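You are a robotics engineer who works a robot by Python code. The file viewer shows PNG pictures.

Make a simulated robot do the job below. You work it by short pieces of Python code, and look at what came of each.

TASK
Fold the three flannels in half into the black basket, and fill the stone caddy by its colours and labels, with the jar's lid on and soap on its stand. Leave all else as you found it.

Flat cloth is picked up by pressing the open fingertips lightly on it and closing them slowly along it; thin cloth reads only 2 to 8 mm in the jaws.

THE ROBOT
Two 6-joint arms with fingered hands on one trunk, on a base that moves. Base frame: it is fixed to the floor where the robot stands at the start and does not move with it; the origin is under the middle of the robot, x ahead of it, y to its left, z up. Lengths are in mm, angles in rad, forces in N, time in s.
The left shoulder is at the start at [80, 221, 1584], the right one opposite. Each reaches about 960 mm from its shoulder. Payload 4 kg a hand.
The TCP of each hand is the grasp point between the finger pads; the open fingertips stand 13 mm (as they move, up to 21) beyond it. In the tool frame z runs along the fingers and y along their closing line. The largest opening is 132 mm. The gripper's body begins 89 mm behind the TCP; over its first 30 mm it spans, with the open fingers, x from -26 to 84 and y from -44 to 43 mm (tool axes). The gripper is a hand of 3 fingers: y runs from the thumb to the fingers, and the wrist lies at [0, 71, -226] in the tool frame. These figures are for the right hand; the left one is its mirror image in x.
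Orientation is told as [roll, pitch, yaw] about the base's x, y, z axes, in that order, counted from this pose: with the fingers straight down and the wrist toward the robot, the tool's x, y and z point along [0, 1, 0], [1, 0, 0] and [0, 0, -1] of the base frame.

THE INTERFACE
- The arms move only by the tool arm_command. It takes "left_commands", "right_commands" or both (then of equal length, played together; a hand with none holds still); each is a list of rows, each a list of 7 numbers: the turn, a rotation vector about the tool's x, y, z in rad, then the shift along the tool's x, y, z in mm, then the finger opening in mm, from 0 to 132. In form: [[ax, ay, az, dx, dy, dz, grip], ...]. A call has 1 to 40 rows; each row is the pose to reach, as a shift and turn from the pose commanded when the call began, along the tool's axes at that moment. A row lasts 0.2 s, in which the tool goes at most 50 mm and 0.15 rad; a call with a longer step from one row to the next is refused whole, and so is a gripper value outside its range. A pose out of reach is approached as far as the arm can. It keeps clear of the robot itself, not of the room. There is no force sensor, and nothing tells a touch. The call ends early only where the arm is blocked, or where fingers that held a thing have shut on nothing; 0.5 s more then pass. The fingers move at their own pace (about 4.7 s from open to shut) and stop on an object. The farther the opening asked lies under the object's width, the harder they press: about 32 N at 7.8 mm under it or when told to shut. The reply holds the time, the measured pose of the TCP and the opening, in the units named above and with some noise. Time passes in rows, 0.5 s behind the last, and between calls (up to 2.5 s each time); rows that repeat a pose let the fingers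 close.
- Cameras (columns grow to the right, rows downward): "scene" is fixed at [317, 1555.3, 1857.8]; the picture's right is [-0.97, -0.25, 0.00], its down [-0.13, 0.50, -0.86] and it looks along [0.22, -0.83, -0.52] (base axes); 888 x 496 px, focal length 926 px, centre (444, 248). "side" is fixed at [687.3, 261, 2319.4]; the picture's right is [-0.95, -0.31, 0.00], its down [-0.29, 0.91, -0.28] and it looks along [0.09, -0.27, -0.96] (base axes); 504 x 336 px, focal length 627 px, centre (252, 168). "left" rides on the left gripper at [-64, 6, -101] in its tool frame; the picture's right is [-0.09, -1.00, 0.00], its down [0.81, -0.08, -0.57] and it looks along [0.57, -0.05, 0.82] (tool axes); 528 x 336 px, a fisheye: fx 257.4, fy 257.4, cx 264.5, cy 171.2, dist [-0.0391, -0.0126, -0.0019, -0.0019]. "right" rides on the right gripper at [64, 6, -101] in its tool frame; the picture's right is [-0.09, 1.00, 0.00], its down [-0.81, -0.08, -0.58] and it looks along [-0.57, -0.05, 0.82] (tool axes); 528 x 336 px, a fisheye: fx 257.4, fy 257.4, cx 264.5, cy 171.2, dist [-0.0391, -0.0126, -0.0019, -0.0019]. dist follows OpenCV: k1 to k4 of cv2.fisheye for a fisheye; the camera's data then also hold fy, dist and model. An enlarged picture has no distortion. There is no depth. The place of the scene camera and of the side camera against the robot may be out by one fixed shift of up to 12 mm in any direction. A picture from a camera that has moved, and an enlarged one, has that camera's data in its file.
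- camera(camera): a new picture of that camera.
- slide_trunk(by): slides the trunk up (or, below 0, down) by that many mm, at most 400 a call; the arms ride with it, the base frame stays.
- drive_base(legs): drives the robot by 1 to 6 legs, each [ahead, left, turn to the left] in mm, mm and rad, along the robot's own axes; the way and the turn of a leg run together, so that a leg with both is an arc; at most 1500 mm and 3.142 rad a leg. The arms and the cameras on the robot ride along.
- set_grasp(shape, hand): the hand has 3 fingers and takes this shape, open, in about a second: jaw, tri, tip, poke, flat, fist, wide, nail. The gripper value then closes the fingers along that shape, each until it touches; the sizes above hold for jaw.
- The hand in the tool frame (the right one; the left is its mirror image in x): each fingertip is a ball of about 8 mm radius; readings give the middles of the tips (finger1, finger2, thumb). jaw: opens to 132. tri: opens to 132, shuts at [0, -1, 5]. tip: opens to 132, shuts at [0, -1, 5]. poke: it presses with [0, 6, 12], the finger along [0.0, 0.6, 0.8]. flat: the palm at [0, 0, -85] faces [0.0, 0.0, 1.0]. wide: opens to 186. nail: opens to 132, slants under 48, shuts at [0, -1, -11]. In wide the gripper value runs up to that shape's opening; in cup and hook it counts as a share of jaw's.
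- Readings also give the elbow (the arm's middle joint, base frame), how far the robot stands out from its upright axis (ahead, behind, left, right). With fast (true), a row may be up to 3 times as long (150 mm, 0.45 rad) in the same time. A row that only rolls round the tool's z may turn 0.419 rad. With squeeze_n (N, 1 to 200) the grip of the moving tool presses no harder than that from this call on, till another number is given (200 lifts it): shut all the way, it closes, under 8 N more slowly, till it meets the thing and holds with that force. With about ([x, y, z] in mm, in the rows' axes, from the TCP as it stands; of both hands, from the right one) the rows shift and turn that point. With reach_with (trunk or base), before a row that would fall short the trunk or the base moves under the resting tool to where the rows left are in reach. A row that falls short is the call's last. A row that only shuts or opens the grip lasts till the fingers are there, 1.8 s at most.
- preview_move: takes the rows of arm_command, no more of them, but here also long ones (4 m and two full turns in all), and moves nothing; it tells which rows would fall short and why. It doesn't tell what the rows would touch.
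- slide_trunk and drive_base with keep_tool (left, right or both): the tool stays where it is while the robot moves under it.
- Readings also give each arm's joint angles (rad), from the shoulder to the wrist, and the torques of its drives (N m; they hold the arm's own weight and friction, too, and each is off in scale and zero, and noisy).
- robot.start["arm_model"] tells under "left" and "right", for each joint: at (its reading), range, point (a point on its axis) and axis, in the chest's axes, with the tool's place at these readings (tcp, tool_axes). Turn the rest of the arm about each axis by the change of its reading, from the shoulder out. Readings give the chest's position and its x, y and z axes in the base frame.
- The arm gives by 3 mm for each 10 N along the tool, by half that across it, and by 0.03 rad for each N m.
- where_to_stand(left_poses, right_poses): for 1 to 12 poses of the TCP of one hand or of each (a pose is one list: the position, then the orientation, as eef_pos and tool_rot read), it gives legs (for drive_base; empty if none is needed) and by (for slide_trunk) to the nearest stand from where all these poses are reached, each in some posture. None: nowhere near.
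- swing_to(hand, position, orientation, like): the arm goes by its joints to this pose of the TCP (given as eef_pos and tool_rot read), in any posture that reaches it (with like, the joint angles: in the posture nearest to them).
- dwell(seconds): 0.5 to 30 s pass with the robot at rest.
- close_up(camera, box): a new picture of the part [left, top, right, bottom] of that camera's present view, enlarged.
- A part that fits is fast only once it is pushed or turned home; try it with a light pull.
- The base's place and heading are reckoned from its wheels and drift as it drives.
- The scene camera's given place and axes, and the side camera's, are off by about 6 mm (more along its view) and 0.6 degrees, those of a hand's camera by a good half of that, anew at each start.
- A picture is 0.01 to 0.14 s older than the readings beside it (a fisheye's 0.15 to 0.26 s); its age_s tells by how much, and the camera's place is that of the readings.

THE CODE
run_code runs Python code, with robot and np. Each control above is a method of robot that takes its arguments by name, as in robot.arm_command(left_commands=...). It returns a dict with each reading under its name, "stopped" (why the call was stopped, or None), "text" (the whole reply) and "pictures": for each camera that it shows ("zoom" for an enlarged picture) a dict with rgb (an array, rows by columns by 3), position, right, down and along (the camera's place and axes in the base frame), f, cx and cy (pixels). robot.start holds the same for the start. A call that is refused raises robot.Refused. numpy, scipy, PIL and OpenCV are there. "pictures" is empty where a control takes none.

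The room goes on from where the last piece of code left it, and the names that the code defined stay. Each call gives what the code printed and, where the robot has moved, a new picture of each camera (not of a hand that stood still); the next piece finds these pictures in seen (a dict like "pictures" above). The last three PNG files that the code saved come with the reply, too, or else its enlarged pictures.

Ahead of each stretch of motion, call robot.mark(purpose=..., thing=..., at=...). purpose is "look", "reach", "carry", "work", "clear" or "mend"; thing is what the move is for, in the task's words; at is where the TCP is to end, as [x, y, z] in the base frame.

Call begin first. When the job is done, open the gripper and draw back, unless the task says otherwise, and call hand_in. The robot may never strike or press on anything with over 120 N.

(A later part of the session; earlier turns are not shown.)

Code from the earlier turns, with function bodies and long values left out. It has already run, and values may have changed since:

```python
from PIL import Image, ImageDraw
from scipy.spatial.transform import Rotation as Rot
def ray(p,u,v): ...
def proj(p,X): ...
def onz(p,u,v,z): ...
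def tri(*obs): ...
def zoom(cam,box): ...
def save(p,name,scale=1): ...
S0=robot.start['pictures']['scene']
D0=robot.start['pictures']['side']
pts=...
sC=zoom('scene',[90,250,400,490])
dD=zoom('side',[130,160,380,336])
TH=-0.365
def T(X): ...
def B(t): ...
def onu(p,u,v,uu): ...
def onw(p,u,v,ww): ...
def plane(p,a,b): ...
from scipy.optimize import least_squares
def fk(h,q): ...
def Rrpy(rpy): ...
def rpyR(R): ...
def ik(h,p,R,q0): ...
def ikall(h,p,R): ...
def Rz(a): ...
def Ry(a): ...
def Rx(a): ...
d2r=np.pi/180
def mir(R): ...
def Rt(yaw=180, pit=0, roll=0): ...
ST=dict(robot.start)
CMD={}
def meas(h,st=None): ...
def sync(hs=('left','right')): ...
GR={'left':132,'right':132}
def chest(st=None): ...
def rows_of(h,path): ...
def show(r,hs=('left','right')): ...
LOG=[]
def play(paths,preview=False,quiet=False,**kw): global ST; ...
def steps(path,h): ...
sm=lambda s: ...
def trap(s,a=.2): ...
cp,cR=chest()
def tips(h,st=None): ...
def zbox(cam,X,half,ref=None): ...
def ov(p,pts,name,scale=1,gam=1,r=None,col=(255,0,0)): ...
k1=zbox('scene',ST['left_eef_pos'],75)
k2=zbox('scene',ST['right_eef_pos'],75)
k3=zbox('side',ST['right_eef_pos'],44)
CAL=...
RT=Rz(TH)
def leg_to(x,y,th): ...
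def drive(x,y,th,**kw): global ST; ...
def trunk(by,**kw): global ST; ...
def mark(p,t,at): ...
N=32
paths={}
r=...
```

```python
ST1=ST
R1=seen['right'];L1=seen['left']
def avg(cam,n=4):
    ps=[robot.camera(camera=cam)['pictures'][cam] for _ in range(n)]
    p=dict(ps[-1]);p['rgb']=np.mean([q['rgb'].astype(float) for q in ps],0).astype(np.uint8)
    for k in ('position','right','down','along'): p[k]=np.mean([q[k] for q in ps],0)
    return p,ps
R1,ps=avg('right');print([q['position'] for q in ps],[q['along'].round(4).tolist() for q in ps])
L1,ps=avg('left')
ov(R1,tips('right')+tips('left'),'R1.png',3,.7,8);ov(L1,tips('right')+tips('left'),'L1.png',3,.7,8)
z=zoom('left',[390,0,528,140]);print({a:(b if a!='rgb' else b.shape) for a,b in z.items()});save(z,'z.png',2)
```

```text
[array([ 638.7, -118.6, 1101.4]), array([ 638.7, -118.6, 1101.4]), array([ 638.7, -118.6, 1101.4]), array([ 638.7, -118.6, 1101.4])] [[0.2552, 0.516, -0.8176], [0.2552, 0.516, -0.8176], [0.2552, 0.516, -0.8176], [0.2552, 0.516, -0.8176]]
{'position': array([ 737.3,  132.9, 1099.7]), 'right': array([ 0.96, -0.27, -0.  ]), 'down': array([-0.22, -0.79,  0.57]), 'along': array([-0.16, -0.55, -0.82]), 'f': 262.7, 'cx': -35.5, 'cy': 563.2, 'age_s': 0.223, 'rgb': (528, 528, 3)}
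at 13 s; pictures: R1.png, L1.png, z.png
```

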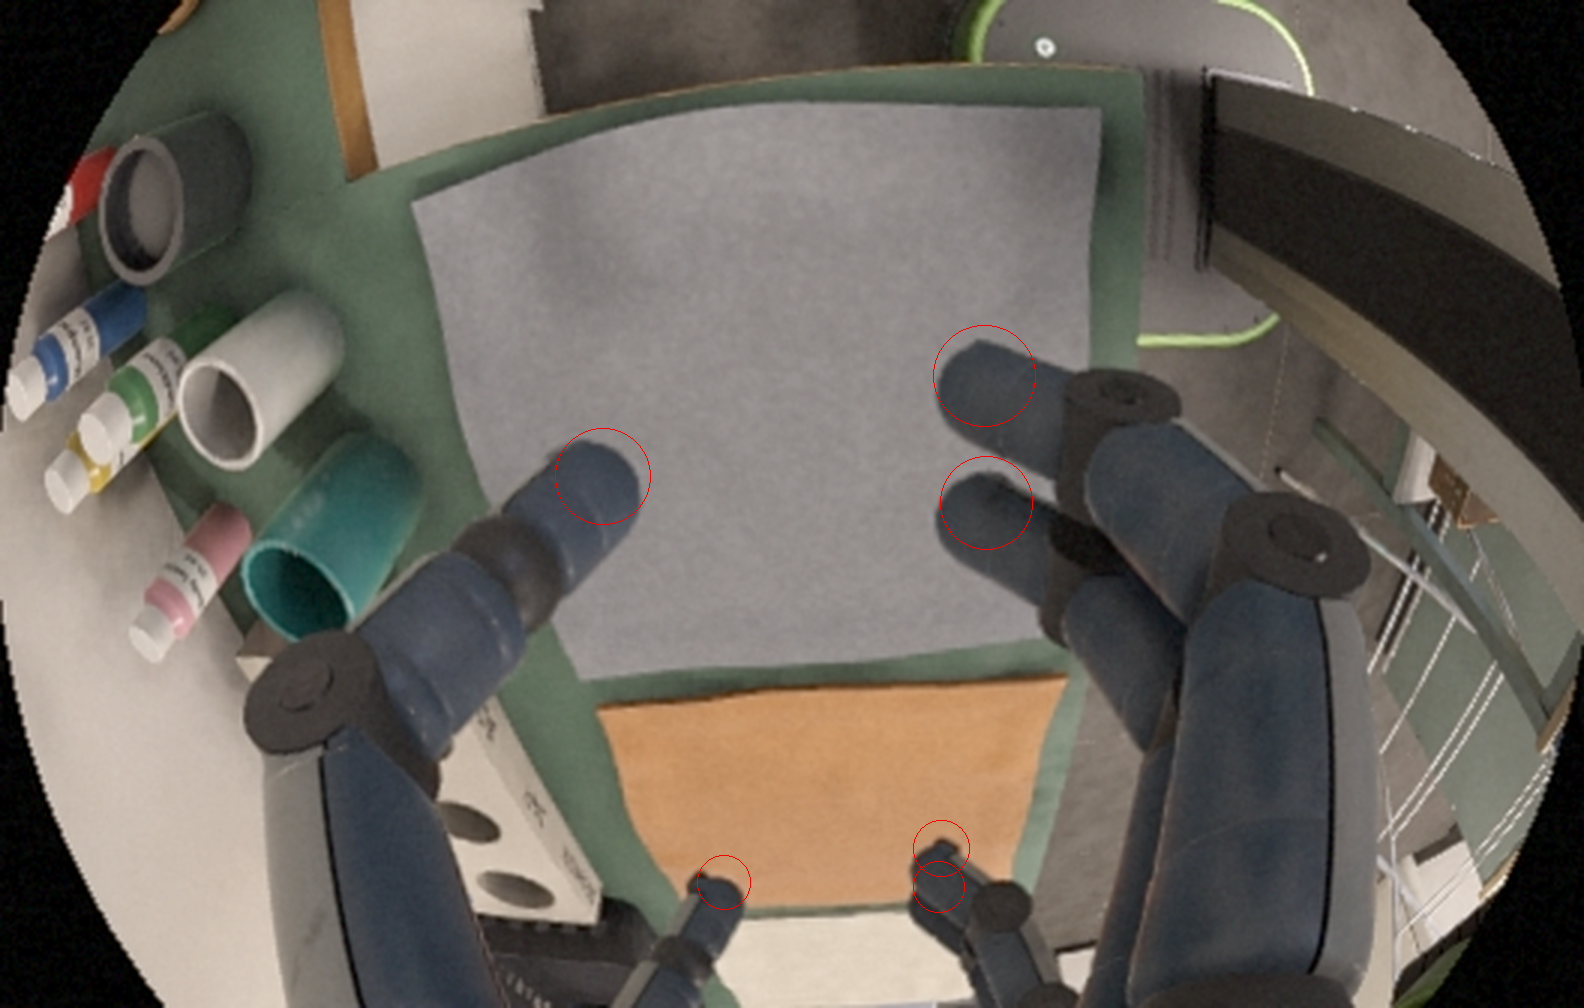

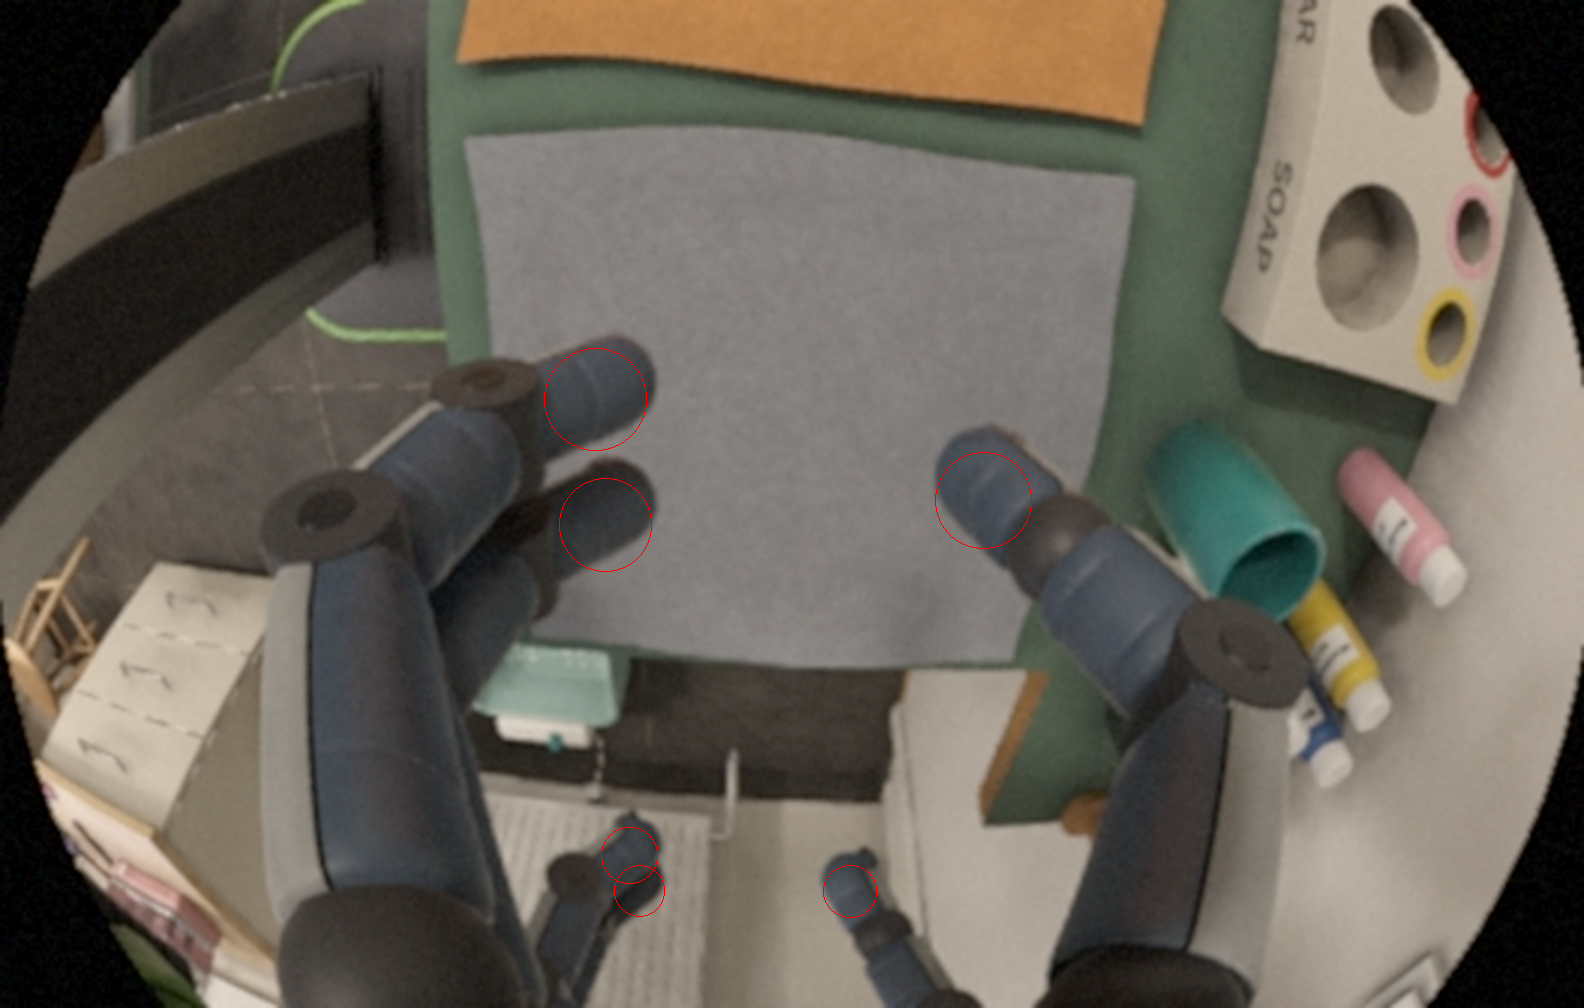

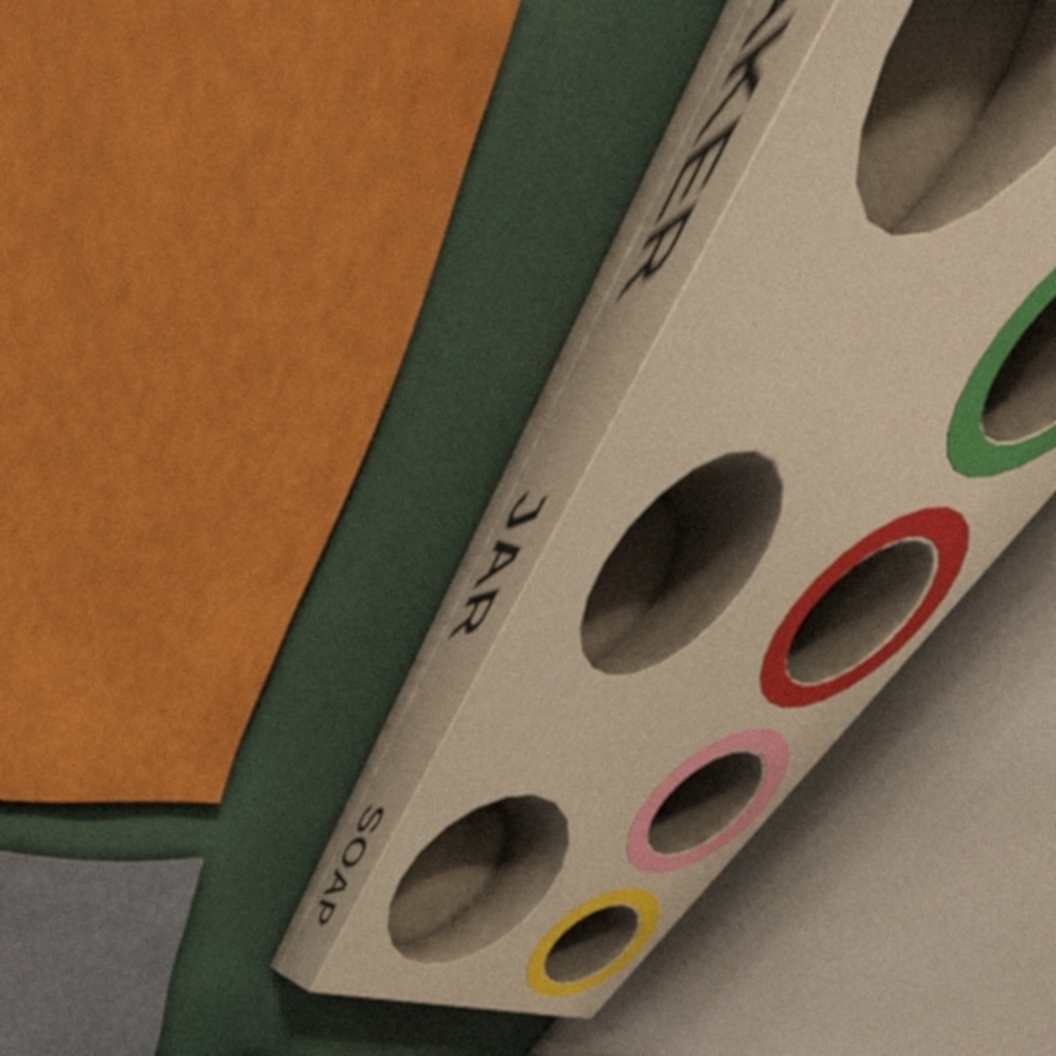

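```python
OBS=[]  # (cam, stand, pic, landmark name or known point, u, v, sigma_px, stand of the known point)
STANDS={0:np.array([0,0,0.]),1:np.array(ST1['robot x, y, heading'])}
def ob(cam,k,p,l,u,v,s=1.): OBS.append((cam,k,p,l,u,v,s))
ren={'grey_c':'g1','or_c':'o2','grey_c2':'g2'}
for k,o in pts.items():
    ob('scene',0,o[0][0],ren.get(k,k),o[0][1],o[0][2],3 if k=='inner' else 1.5);ob('side',0,o[1][0],ren.get(k,k),o[1][1],o[1][2],1.)
for p,X,u,v in CAL: ob('side' if p is k3 else 'scene',0,p,X,u,v,4)
for n,(u,v) in dict(g3=(854,278),g4=(647,568),o3=(621,607),o1=(101,662),tfr=(888,281)).items(): ob('side',0,dD,n,u/2,v/2,.7)
for n,(u,v) in dict(o1=(541,151),o3=(886,121),o4=(735,244),b1=(334,293),b2=(531,166),b3=(723,267),b4=(528,415)).items(): ob('scene',0,sC,n,u,v,1.2)
for n,(u,v) in dict(g2=(412,204),g3=(1102,108),g1=(581,680),o2=(598,709),o3=(1067,675),inner=(347,182),tfr=(1141,70),c2=(237,657),stand=(141,208),jar=(219,413)).items(): ob('right',1,R1,n,u/3,v/3,.7)
for n,(u,v) in dict(g4=(466,138),g1=(1135,179),g2=(1011,660),o3=(458,62),o2=(1143,125),c2=(1261,348),c1=(1456,402),hy=(1446,334),hp=(1474,231),hsoap=(1367,258),hjar=(1404,58),inner=(1030,672),tcorner=(986,824)).items(): ob('left',1,L1,n,u/3,v/3,.7)
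def tipsn(h,st):
    p,R=meas(h,st);w=st[h+'_gripper_width']/2+8;s=1 if h=='right' else -1
    return [p+R@np.array(t) for t in ([12*s,w,5],[-12*s,w,5],[0,-w-1,4])]
tr,tl=tipsn('right',ST1),tipsn('left',ST1)
for X,(u,v) in zip(tr+[tl[2]],((988,388),(986,518),(592,489),(717,900))): ob('right',1,R1,X,u/3,v/3,2)
for X,(u,v) in zip(tl+[tr[2]],((605,385),(608,505),(983,474),(850,877))): ob('left',1,L1,X,u/3,v/3,2)
CAMS=['scene','side','right','left']
SOL={'cam':{c:np.zeros(6) for c in CAMS},'st':{0:np.zeros(3)},'lm':{}}
def stx(k,X,sol=None,vec=False,inv=False):
    e=(sol or SOL)['st'].get(k,np.zeros(3));c=np.r_[STANDS[k][:2],0]
    if inv: return Rz(-e[2])@X if vec else c+Rz(-e[2])@(np.array(X)-c-np.r_[e[:2],0])
    return Rz(e[2])@X if vec else c+np.r_[e[:2],0]+Rz(e[2])@(np.array(X)-c)
def fix(cam,p,k=None,sol=None):
    sol=sol or SOL;e=sol['cam'][cam];M=np.array([p['right'],p['down'],p['along']]).T
    q=dict(p);pos=p['position']+M@e[:3];M=M@Rot.from_rotvec(e[3:]).as_matrix()
    if cam in('left','right') and k is not None: pos=stx(k,pos,sol);M=stx(k,M,sol,True)
    q.update(position=pos,right=M[:,0],down=M[:,1],along=M[:,2]);return q
ZPR={}
for n in ('g1','g2','g3','g4','o1','o2','o3','o4','b1','b2','b3','b4'): ZPR[n]='cloth'
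for n in ('inner','tfr','tcorner'): ZPR[n]='table'
for n in ('c1','c2','c3','hy','hp','hr','hg','hb','hsoap','hjar','hbeaker'): ZPR[n]='caddy'
ZFIX={}
def bundle(verbose=True):
    lms=sorted({o[3] for o in OBS if isinstance(o[3],str)});sts=sorted(k for k in STANDS if k)
    grp=['cloth','table','caddy']
    for l in lms:
        if l not in SOL['lm']:
            os_=[(fix(o[0],o[2],o[1]),o[4],o[5]) for o in OBS if isinstance(o[3],str) and o[3]==l]
            SOL['lm'][l]=tri(*os_)[0] if len(os_)>1 else onz(*os_[0],869)
    x0=np.r_[np.concatenate([SOL['cam'][c] for c in CAMS]),np.concatenate([SOL['st'].get(k,np.zeros(3)) for k in sts]),np.concatenate([SOL['lm'][l] for l in lms]),869,864,897]
    def un(x):
        s={'cam':{c:x[6*i:6*i+6] for i,c in enumerate(CAMS)},'st':{0:np.zeros(3)},'lm':{}};o=24
        for k in sts: s['st'][k]=x[o:o+3];o+=3
        for l in lms: s['lm'][l]=x[o:o+3];o+=3
        s['z']=dict(zip(grp,x[o:]));return s
    def f(x):
        s=un(x);r=[];cache={}
        for cam,k,p,l,u,v,sg in OBS:
            if id(p) not in cache: cache[id(p)]=fix(cam,p,k,s)
            X=s['lm'][l] if isinstance(l,str) else stx(k,l,s)
            r+=list((proj(cache[id(p)],X)-(u,v))/sg)
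        for c in CAMS: r+=list(s['cam'][c]/(np.r_[[8,8,10],[.01]*3] if c in('scene','side') else np.r_[[3]*3,[.006]*3]))
        for k in sts: r+=list(s['st'][k]/[15,15,.02])
        for l in lms:
            if l in ZPR: r.append((s['lm'][l][2]-s['z'][ZPR[l]])/(.7 if ZPR[l]=='cloth' else .2))
        for g,(zz,sg) in ZFIX.items(): r.append((s['z'][g]-zz)/sg)
        return np.array(r)
    sc=np.r_[np.tile([1,1,1,.002,.002,.002],4),np.tile([1,1,.002],len(sts)),np.ones(3*len(lms)+3)]
    s=least_squares(f,x0,x_scale=sc,loss='soft_l1',max_nfev=25);SOL.update(un(s.x))
    if verbose:
        res=s.fun[:2*len(OBS)].reshape(-1,2)
        print('rms',np.sqrt((res**2).mean()),[(o[0],o[1],o[3] if isinstance(o[3],str) else 'tip',r.round(1).tolist()) for o,r in zip(OBS,res) if np.abs(r).max()>2.2])
        for c in CAMS: print(c,SOL['cam'][c][:3],(SOL['cam'][c][3:]*1000))
        print({k:(v*[1,1,1000]).round(1).tolist() for k,v in SOL['st'].items()},SOL['z'])
        cov=np.linalg.inv(s.jac.T@s.jac);print('sd z',np.sqrt(np.diag(cov))[-3:])
bundle()
for l,X in SOL['lm'].items(): print(l,T(X),T(stx(1,X,inv=True)))
```

```text
rms 6.642492971850829 [('scene', 0, 'tip', [3.0, -0.1]), ('right', 1, 'c2', [93.4, 1.3]), ('left', 1, 'hsoap', [2.3, 0.0]), ('left', 1, 'inner', [10.5, -0.5])]
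scene [ 3.01 -5.75 -2.51] [-4.16  3.24 -4.15]
side [ 0.15 -0.54 -2.84] [-0.35 -2.56  3.32]
right [ 0.91 -1.36  4.21] [ 0.76 -0.14 -0.97]
left [-0.74  3.53 -5.3 ] [-4.37  6.85  8.34]
{0: [0.0, 0.0, 0.0], 1: [3.6, 2.3, -2.4]} {'cloth': np.float64(866.4615231662683), 'table': np.float64(860.3938929958438), 'caddy': np.float64(893.9914539355581)}
sd z [1.12 1.46 1.29]
b1 [759.3  839.73 866.41] [755.38 837.59 866.41]
b2 [750.82 623.52 866.42] [747.42 621.36 866.42]
b3 [527.85 633.09 866.48] [524.43 630.38 866.48]
b4 [537.38 849.94 866.46] [533.43 847.26 866.46]
beaker [823.91 254.29 934.53] [821.4  252.3  934.53]
blue [936.02 144.04 949.13] [933.78 142.33 949.13]
c1 [938.71 322.35 894.  ] [936.04 320.64 894.  ]
c2 [811.41 322.97 893.94] [808.74 320.96 893.94]
c3 [813.76 571.95 894.01] [810.48 569.94 894.01]
g1 [760.55 365.03 866.32] [757.77 362.89 866.32]
g2 [767.77 146.95 866.55] [765.53 144.83 866.55]
g3 [547.72 141.11 866.45] [545.49 138.46 866.45]
g4 [541.74 359.57 866.36] [538.98 356.9  866.36]
green [879.6  173.02 949.12] [877.29 171.17 949.12]
hb [915.84 544.21 894.01] [912.63 542.45 894.01]
hbeaker [854.75 531.46 893.98] [851.57 529.56 893.98]
hg [915.43 495.87 894.01] [912.34 494.11 894.01]
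hjar [853.59 451.19 893.98] [850.61 449.28 893.98]
hp [915.07 399.54 894.  ] [912.21 397.78 894.  ]
hr [915.17 447.69 894.01] [912.19 445.93 894.01]
hsoap [852.96 367.88 893.97] [850.18 365.97 893.97]
hy [914.72 351.29 893.99] [911.98 349.52 893.99]
inner [794.86 132.89 860.41] [792.65 130.84 860.41]
jar [834.17 186.37 921.54] [831.83 184.41 921.54]
lid [864.69  13.4  889.85] [862.77  11.52 889.85]
o1 [759.46 602.16 866.42] [756.11 600.02 866.42]
o2 [758.77 384.54 866.8 ] [755.95 382.4  866.8 ]
o3 [538.95 386.36 866.39] [536.13 383.68 866.39]
o4 [538.47 604.12 866.48] [535.11 601.44 866.48]
pink [923.45 264.57 949.11] [920.92 262.83 949.11]
red [933.61  78.13 948.32] [931.53  76.41 948.32]
soap [932.38  16.22 882.74] [930.45  14.5  882.74]
stand [864.2  107.22 904.57] [862.06 105.34 904.57]
tcorner [799.24 -11.71 860.39] [797.38 -13.75 860.39]
tfr [530.67 127.59 860.38] [528.47 124.89 860.38]
yellow [929.07 187.95 949.09] [926.73 186.23 949.09]
at 13 s; pictures: none, as the robot has not moved
```

```python
OBS=[o for o in OBS if not(isinstance(o[3],str) and (o[0],o[3]) in(('right','c2'),('left','inner')))]
bundle()
def seg(h,wps,rows,ease=True):
    # wps: list of (pos,R,grip); smooth spline through them from the commanded pose; rows: rows per leg
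    from scipy.interpolate import PchipInterpolator
    from scipy.spatial.transform import RotationSpline
    t=np.r_[0,np.cumsum(rows)].astype(float);n=int(t[-1])
    Ps=np.array([CMD[h][0]]+[w[0] for w in wps]);Rs=[CMD[h][1]]+[w[1] for w in wps];G=[GR[h]]+[w[2] for w in wps]
    tt=np.r_[-1,t,n+1];pad=lambda a:np.concatenate([a[:1],a,a[-1:]])
    PT=np.array([T(p) for p in Ps])
    fp=PchipInterpolator(tt,pad(PT)) if ease else PchipInterpolator(t,PT)
    rv=np.array([Rot.from_matrix(R@Rs[0].T).as_rotvec() for R in Rs])
    fr=PchipInterpolator(t,rv)
    return [(B(fp(i)),Rot.from_rotvec(fr(i)).as_matrix()@Rs[0],float(np.interp(i,t,G))) for i in range(1,n+1)]
def RB(yaw=180,pit=0,roll=0): return RT@Rt(yaw,pit,roll)
def pair(u,w,z,ang=0,pit=0,half=68):
    a=ang*d2r;d=np.array([-np.sin(a),np.cos(a),0]);c=np.array([u,w,z],float)
    R=RT@Rz(a)@Rt(180,pit)
    return {'left':(B(c+half*d),R),'right':(B(c-half*d),R)}
def both(wps,rows,**kw):
    return {h:seg(h,[(pp[h][0],pp[h][1],g) for pp,g in wps],rows,**kw) for h in('left','right')}
c=np.mean([T(stx(1,SOL['lm'][n],inv=True)) for n in('g1','g2','g3','g4')],0);print(c)
pa=both([(pair(c[0]-.5,c[1],890,1.85),46),(pair(c[0]-.5,c[1],876.5,1.85),46)],[5,4])
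play(pa,preview=True)
mark('reach','grey flannel',B([c[0],c[1],876.5]))
r=play(pa)
```

```text
rms 0.41288179353713067 []
scene [ 1.85 -2.98  7.01] [ -3.66   5.39 -10.31]
side [ 0.9  -0.33  1.47] [-1.73 -1.04 -1.96]
right [ 0.67 -1.39  5.63] [ 4.61  1.87 -0.52]
left [-0.66  2.84 -3.53] [-4.94  4.62  3.98]
{0: [0.0, 0.0, 0.0], 1: [-0.0, 1.8, -0.6]} {'cloth': np.float64(864.8050212572865), 'table': np.float64(858.7787643825494), 'caddy': np.float64(891.3678524189575)}
sd z [1.03 1.35 1.24]
[651.35 250.41 864.75]
every row is in reach
left fingertips at the last pose, as now bent (base frame): [[694.0, 88.0, 871.0], [687.0, 65.0, 871.0], [750.0, 56.0, 872.0]]
right fingertips at the last pose, as now bent (base frame): [[642.0, -63.0, 870.0], [650.0, -41.0, 870.0], [706.0, -73.0, 872.0]]
t 15.3 stopped: None base [283.6, 161.3, -0.366] chest z 1463.6
  left T [648.2 319.1 877.2] err [-0.45  0.72  0.7 ] rot [0.006, 0.002, -0.004] w 45.8 tips [[-12.2, 31.4, 4.3], [12.1, 30.8, 4.9], [0.3, -32.1, 3.8]] 
     q [-0.497, -0.143, 0.0, 1.871, -0.37, -1.134, -2.56] tq [-0.49, 6.07, 0.19, 6.32, 0.1, 0.4, -0.03]
  right T [652.66 183.03 877.1 ] err [-0.38  0.58  0.6 ] rot [0.002, -0.001, -0.003] w 46.9 tips [[11.9, 31.4, 4.4], [-11.9, 31.4, 5.3], [0.1, -32.1, 4.9]] 
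     q [-0.475, -0.141, 0.0, 1.869, -0.312, -1.098, -2.648] tq [-0.23, 6.6, -0.5, 6.83, 0.17, 0.8, 0.17]
at 15 s; pictures: scene, right, left, side
```

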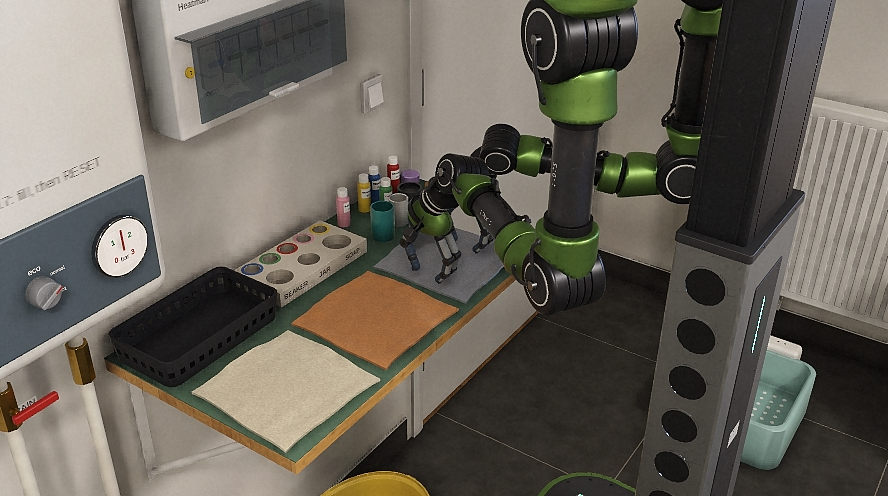

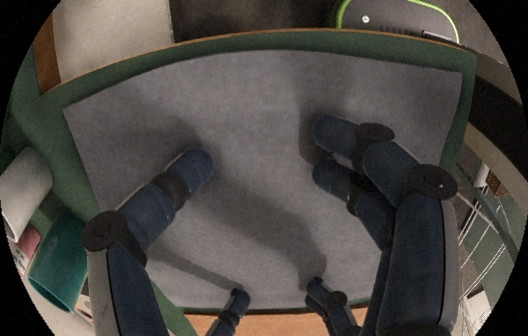

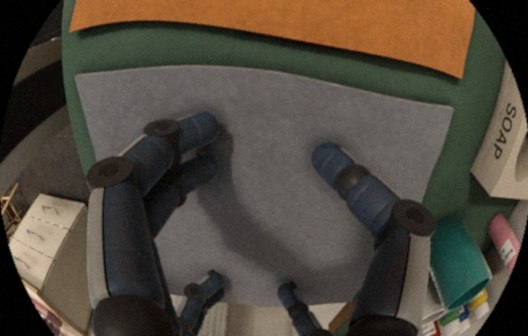

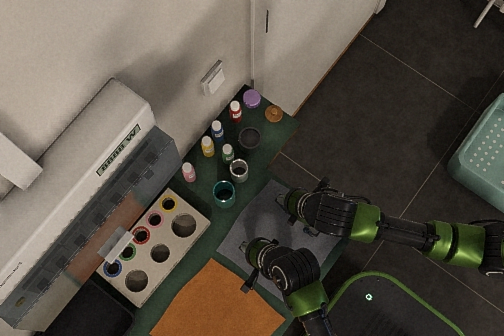

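```python
ST2=ST
R2,_=avg('right');L2,_=avg('left')
ov(R2,[],'R2.png',3,.7,8);ov(L2,[],'L2.png',3,.7,8)
k4=zbox('scene',ST['left_eef_pos'],74);ov(fix('scene',k4),[stx(1,x) for x in tipsn('left',ST)],'k4.png',1.5,.7,8)
```

```text
at 15 s; pictures: R2.png, L2.png, k4.png
```

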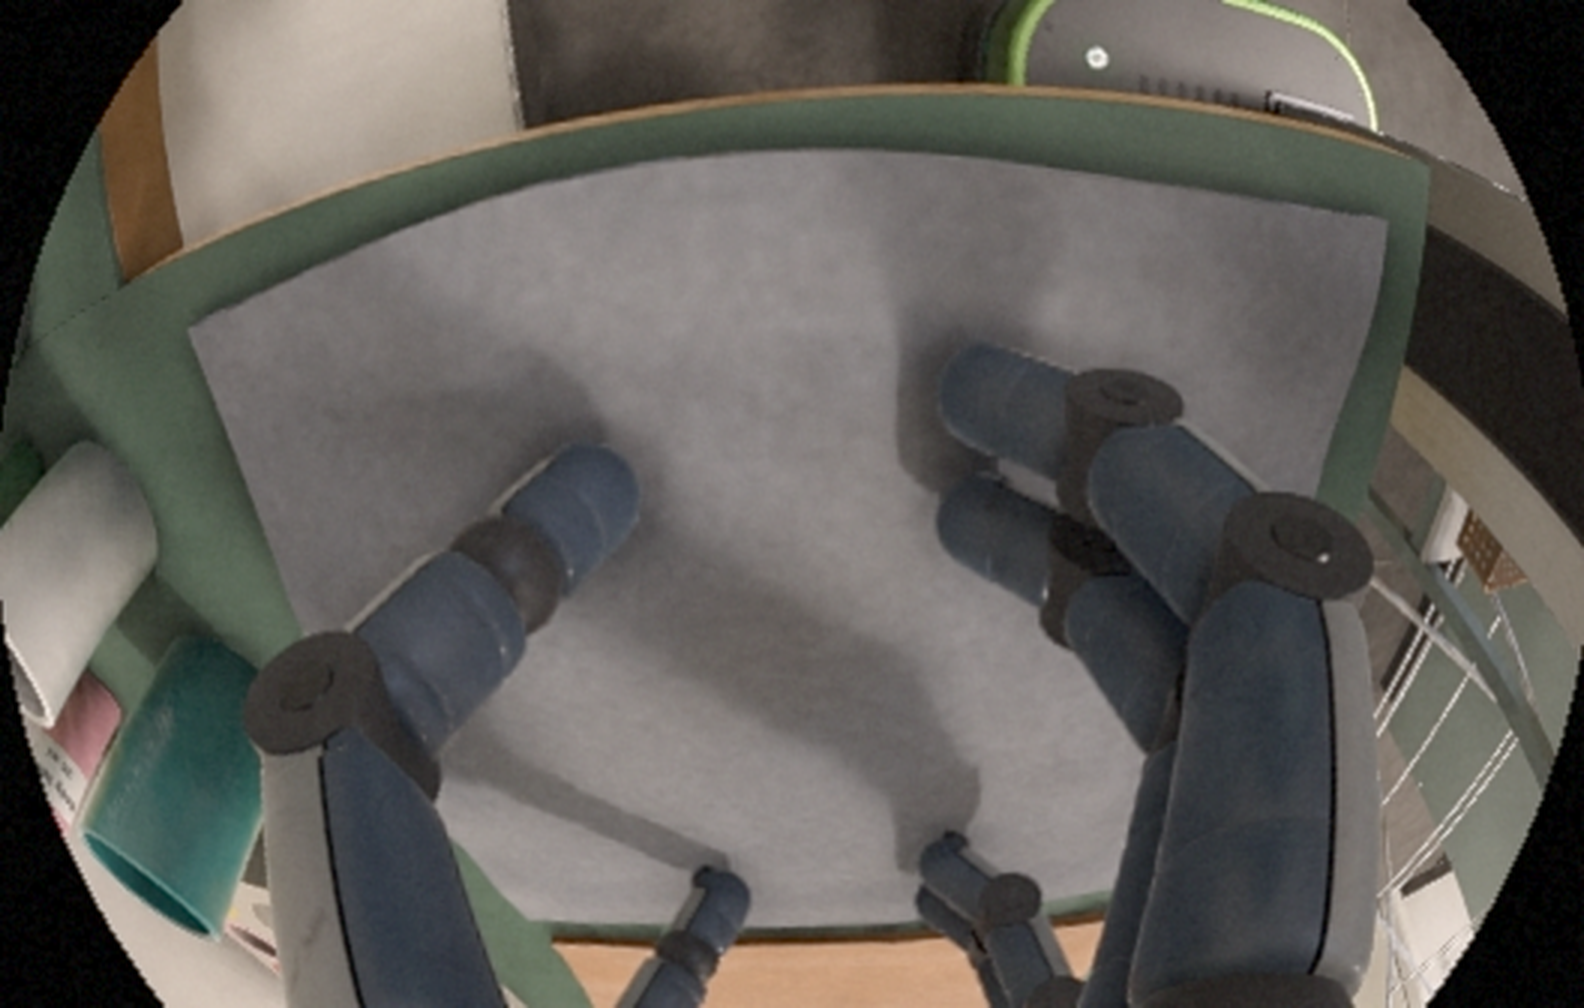

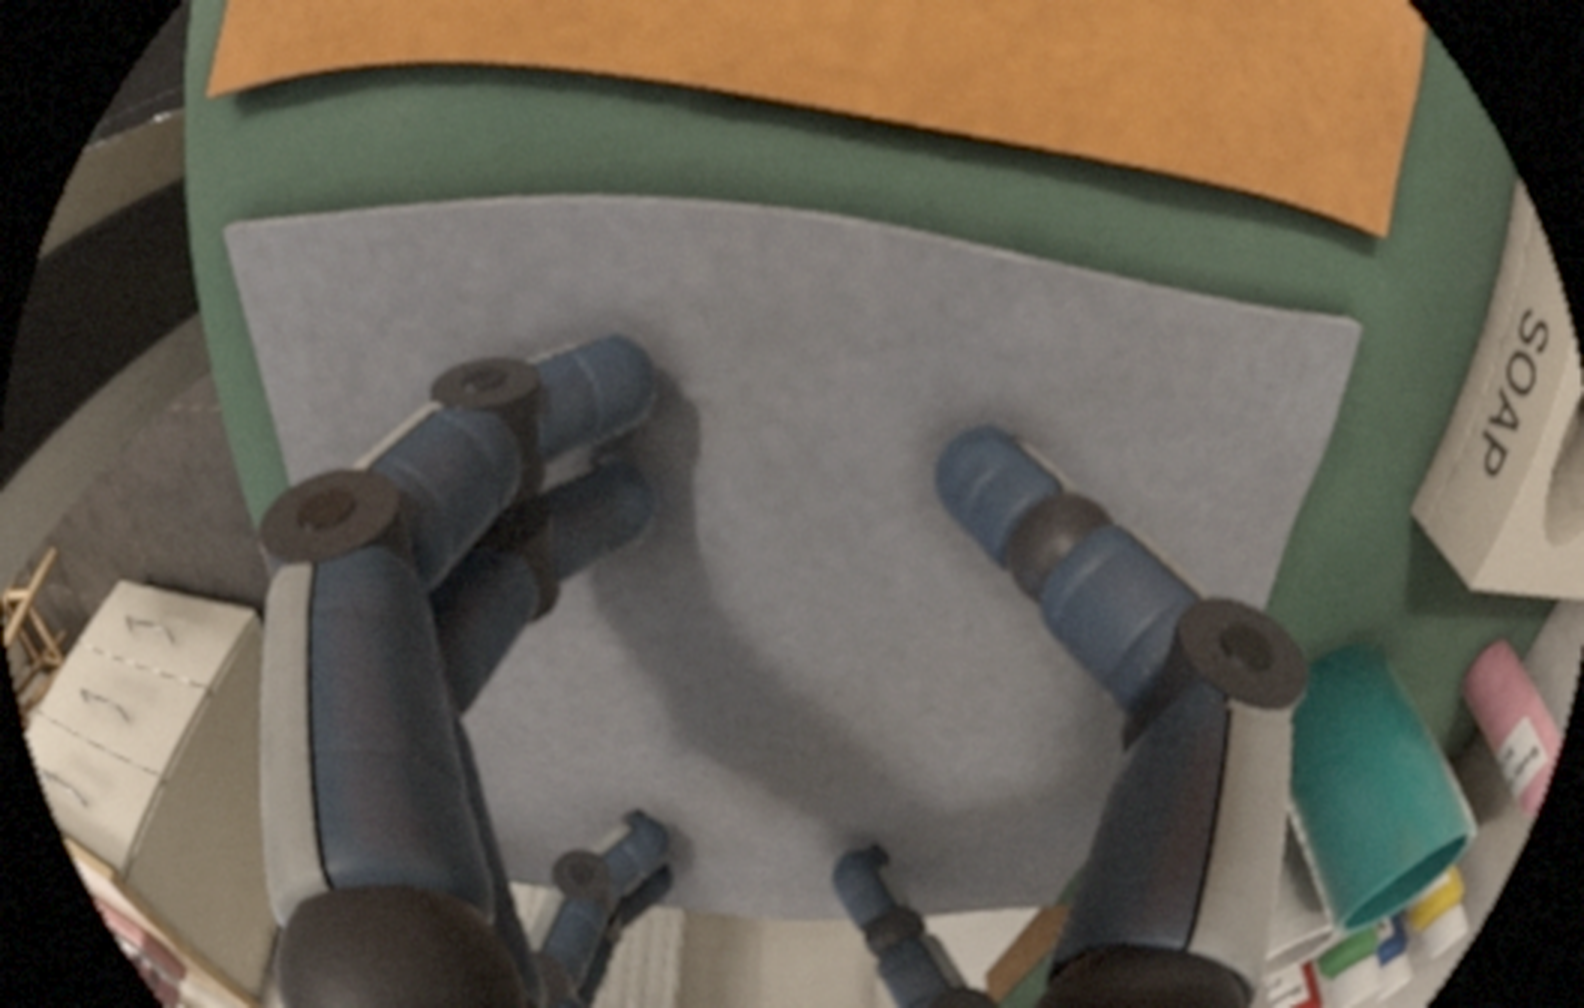

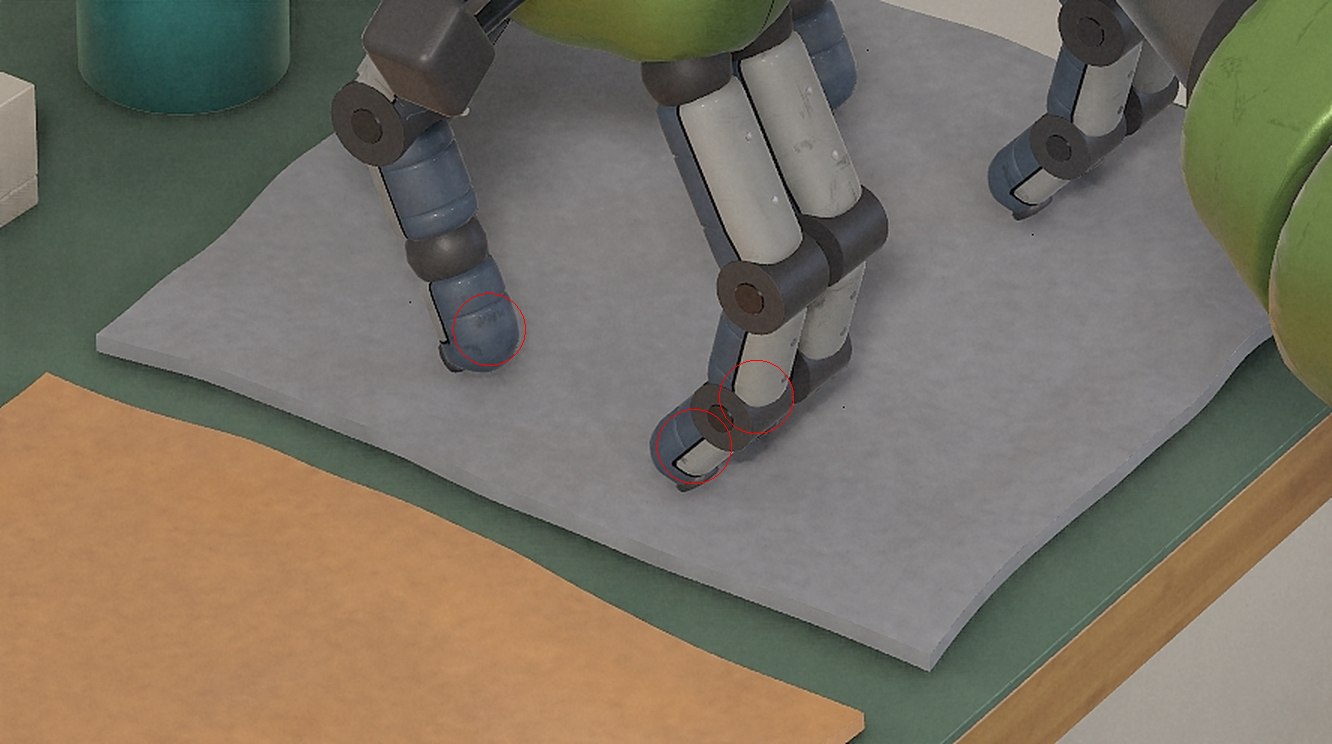

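```python
for n,(u,v) in dict(g2=(189,330),g3=(1387,219),inner=(123,285),tfr=(1431,166)).items(): ob('right',1,R2,n,u/3,v/3,.7)
for n,(u,v) in dict(g4=(224,228),g1=(1361,324),o3=(208,96),o2=(1385,237),c2=(1475,592)).items(): ob('left',1,L2,n,u/3,v/3,.7)
tl=tipsn('left',ST2);tr=tipsn('right',ST2)
ob('scene',1,k4,tl[2],483/1.5,335/1.5,3);ob('scene',1,k4,tl[0],686/1.5,446/1.5,3);ob('scene',1,k4,tr[1],1021/1.5,180/1.5,3)
for n,(u,v) in dict(g1=(97,335),g4=(931,655),o2=(48,373),o3=(864,712),c2=(35,85)).items(): ob('scene',1,k4,n,u/1.5,v/1.5,1.5)
bundle()
print(T(onz(fix('scene',k4),97/1.5,335/1.5,865)),T(onz(fix('scene',k4),97/1.5,352/1.5,860.5)))
```

```text
rms 0.6113169009628958 [('left', 1, 'g4', [-2.8, 0.4]), ('left', 1, 'hsoap', [3.0, 0.1]), ('left', 1, 'c2', [-2.4, -2.2])]
scene [ 3.36  0.07 11.81] [-1.74  4.8  -9.32]
side [ 1.29 -2.13  4.78] [-3.59 -0.98 -2.41]
right [ 0.3  -2.01  5.41] [1.31 5.47 0.98]
left [-1.33  2.46 -1.82] [-7.01  5.49  5.07]
{0: [0.0, 0.0, 0.0], 1: [0.6, 1.6, 0.7]} {'cloth': np.float64(866.0768522371587), 'table': np.float64(860.6733298278419), 'caddy': np.float64(892.7208773856935)}
sd z [0.69 0.9  0.98]
[755.89 363.52 865.  ] [756.03 363.55 860.5 ]
at 15 s; pictures: none, as the robot has not moved
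```

```python
pp=pair(c[0]-.5,c[1],874.3,1.85)
mark('reach','grey flannel',B([c[0],c[1],874.3]))
gs=[46,46]+list(np.linspace(46,0,13)[1:])+[0]
pa={h:[(pp[h][0],pp[h][1],float(g)) for g in gs] for h in pp}
r=play(pa,squeeze_n=20)
k5=zbox('scene',ST['left_eef_pos'],74);ov(k5,[],'k5.png',1.5,.7,8)
```

```text
t 21.0 stopped: None base [283.6, 161.3, -0.366] chest z 1463.6
  left T [647.51 318.94 874.9 ] err [-1.14  0.57  0.6 ] rot [0.006, 0.001, -0.002] w 10.7 tips [[-12.5, 9.1, 3.5], [11.8, 8.8, 2.9], [-0.1, -6.4, -0.2]] 
     q [-0.497, -0.143, 0.0, 1.864, -0.37, -1.127, -2.557] tq [0.18, 6.31, -0.13, 5.76, -0.68, 0.83, -0.11]
  right T [651.81 183.02 875.1 ] err [-1.23  0.58  0.8 ] rot [0.002, -0.001, -0.003] w 13.0 tips [[12.7, 10.8, 2.9], [-12.1, 10.1, 4.2], [0.1, -9.1, 0.7]] 
     q [-0.473, -0.141, 0.0, 1.864, -0.312, -1.093, -2.646] tq [1.01, 6.89, -0.54, 6.01, -0.36, 0.72, -0.01]
at 21 s; pictures: scene, right, left, side, k5.png
```

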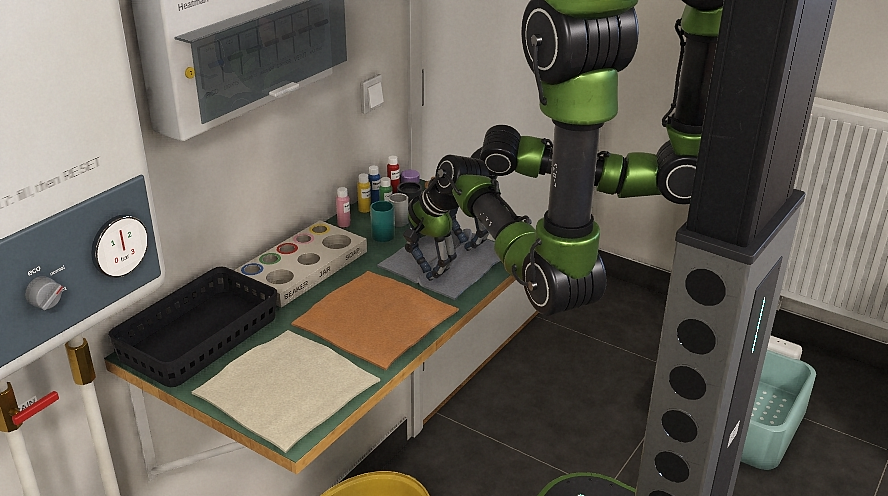

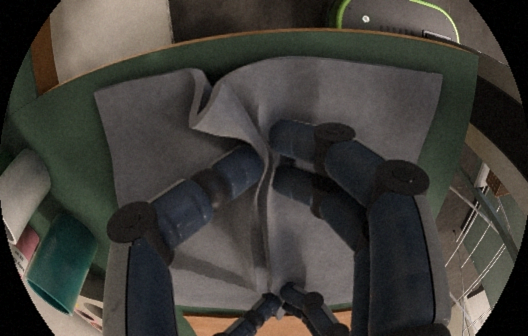

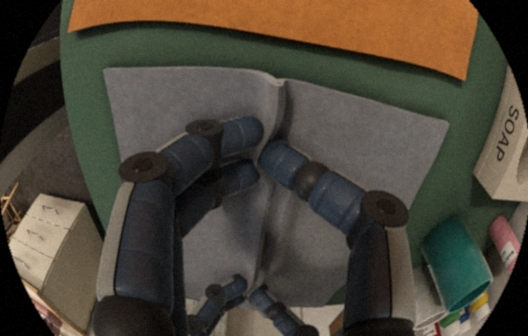

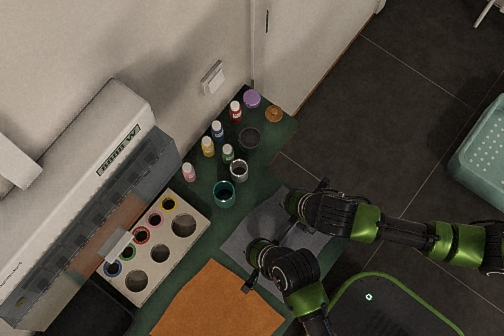

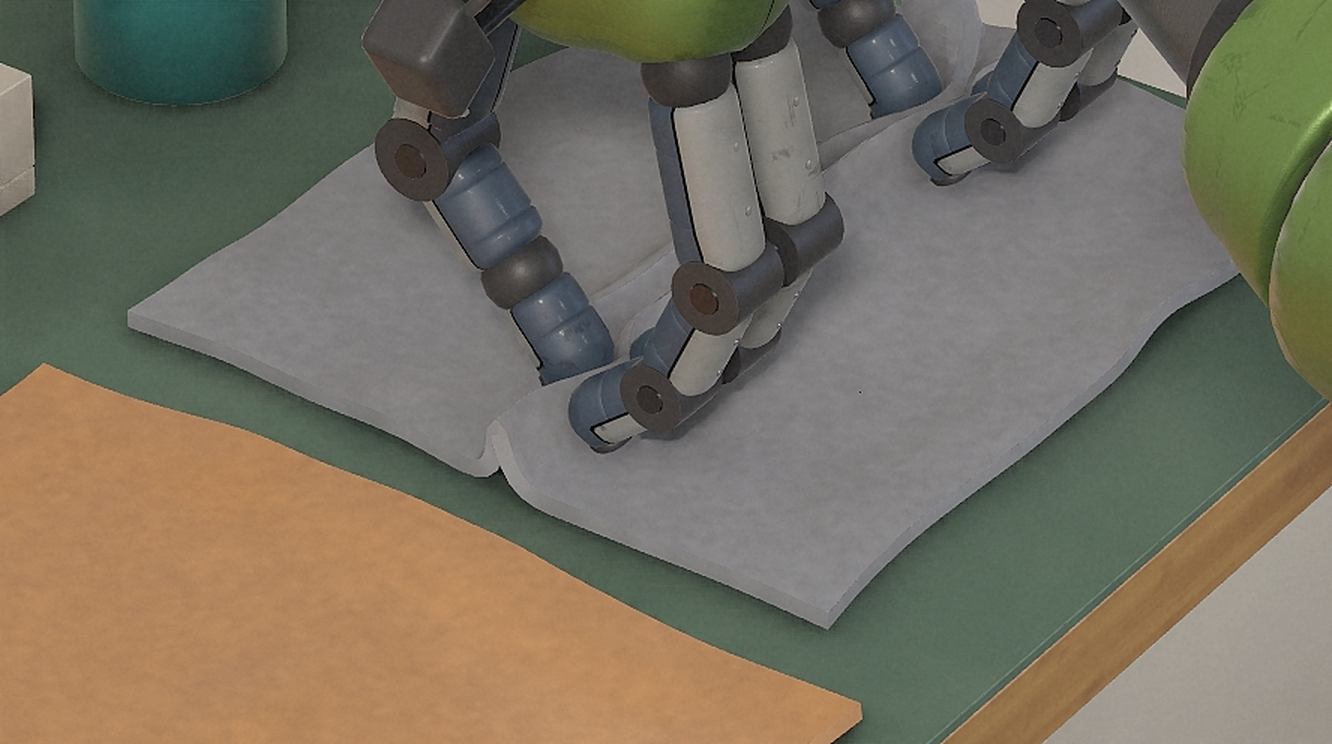

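```python
a=zoom('left',[170,50,370,230]);b=zoom('right',[160,50,360,230])
ov(a,[],'a.png',1.5,.6);ov(b,[],'b.png',1.5,.6)
```

```text
at 21 s; pictures: a.png, b.png
```

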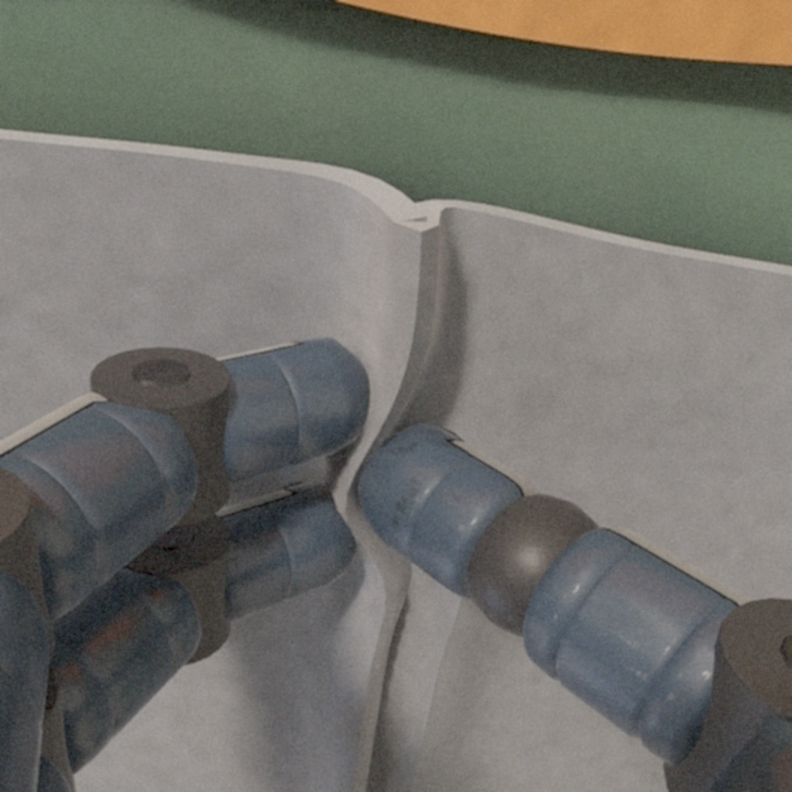

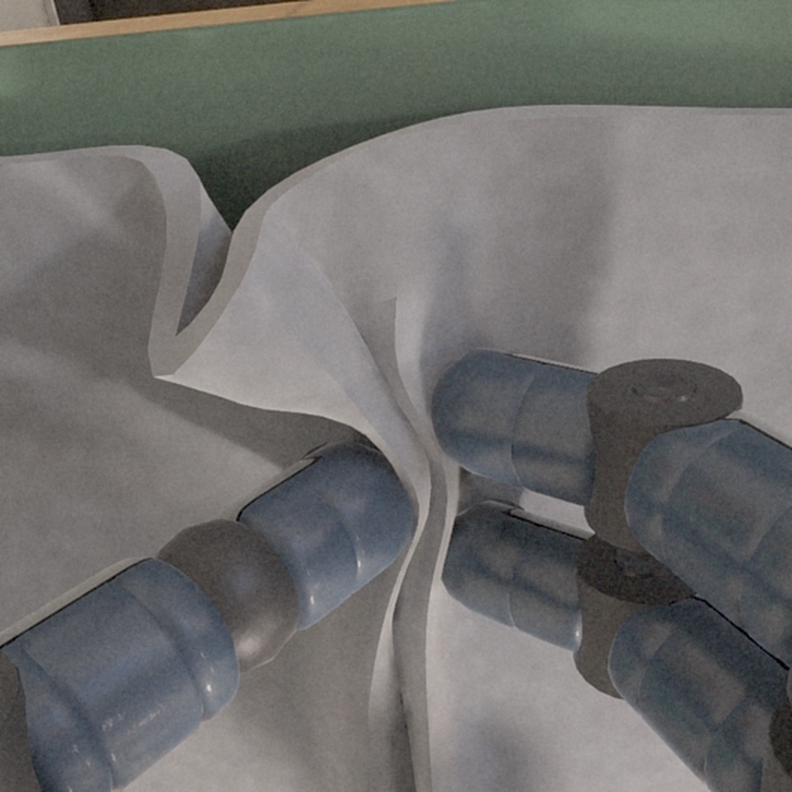

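```python
mark('work','grey flannel (fold in half)',B([680,c[1],1030]))
pa=both([(pair(c[0],c[1],900,1.85),0),(pair(c[0],c[1],985,1),0),(pair(680,c[1],1030,0),0)],[4,5,4])
r=play(pa)
k5=zbox('scene',B([680,250,980]),100);ov(k5,[],'k5.png',1.5,.7,8)
```

```text
t 24.1 stopped: None base [283.7, 161.3, -0.366] chest z 1463.6
  left T [ 679.51  318.96 1029.9 ] err [-0.49  0.56 -0.1 ] rot [0.003, 0.001, 0.003] w 8.4 tips [[-11.5, 8.5, 4.2], [12.4, 9.5, 3.5], [0.0, -6.8, 1.1]] 
     q [-0.45, 0.037, 0.0, 2.149, -0.288, -1.541, -2.773] tq [0.14, 9.18, -0.15, 6.01, -0.41, 0.4, -0.16]
  right T [ 680.08  183.01 1029.5 ] err [ 0.08  0.6  -0.5 ] rot [0.003, 0.003, 0.005] w 12.4 tips [[11.8, 10.8, 4.1], [-12.1, 10.1, 4.2], [0.1, -9.1, 0.7]] 
     q [-0.443, 0.037, 0.0, 2.147, -0.272, -1.538, -2.789] tq [1.01, 9.89, -0.54, 6.18, -0.48, 0.44, -0.12]
at 24 s; pictures: scene, right, left, side, k5.png
```

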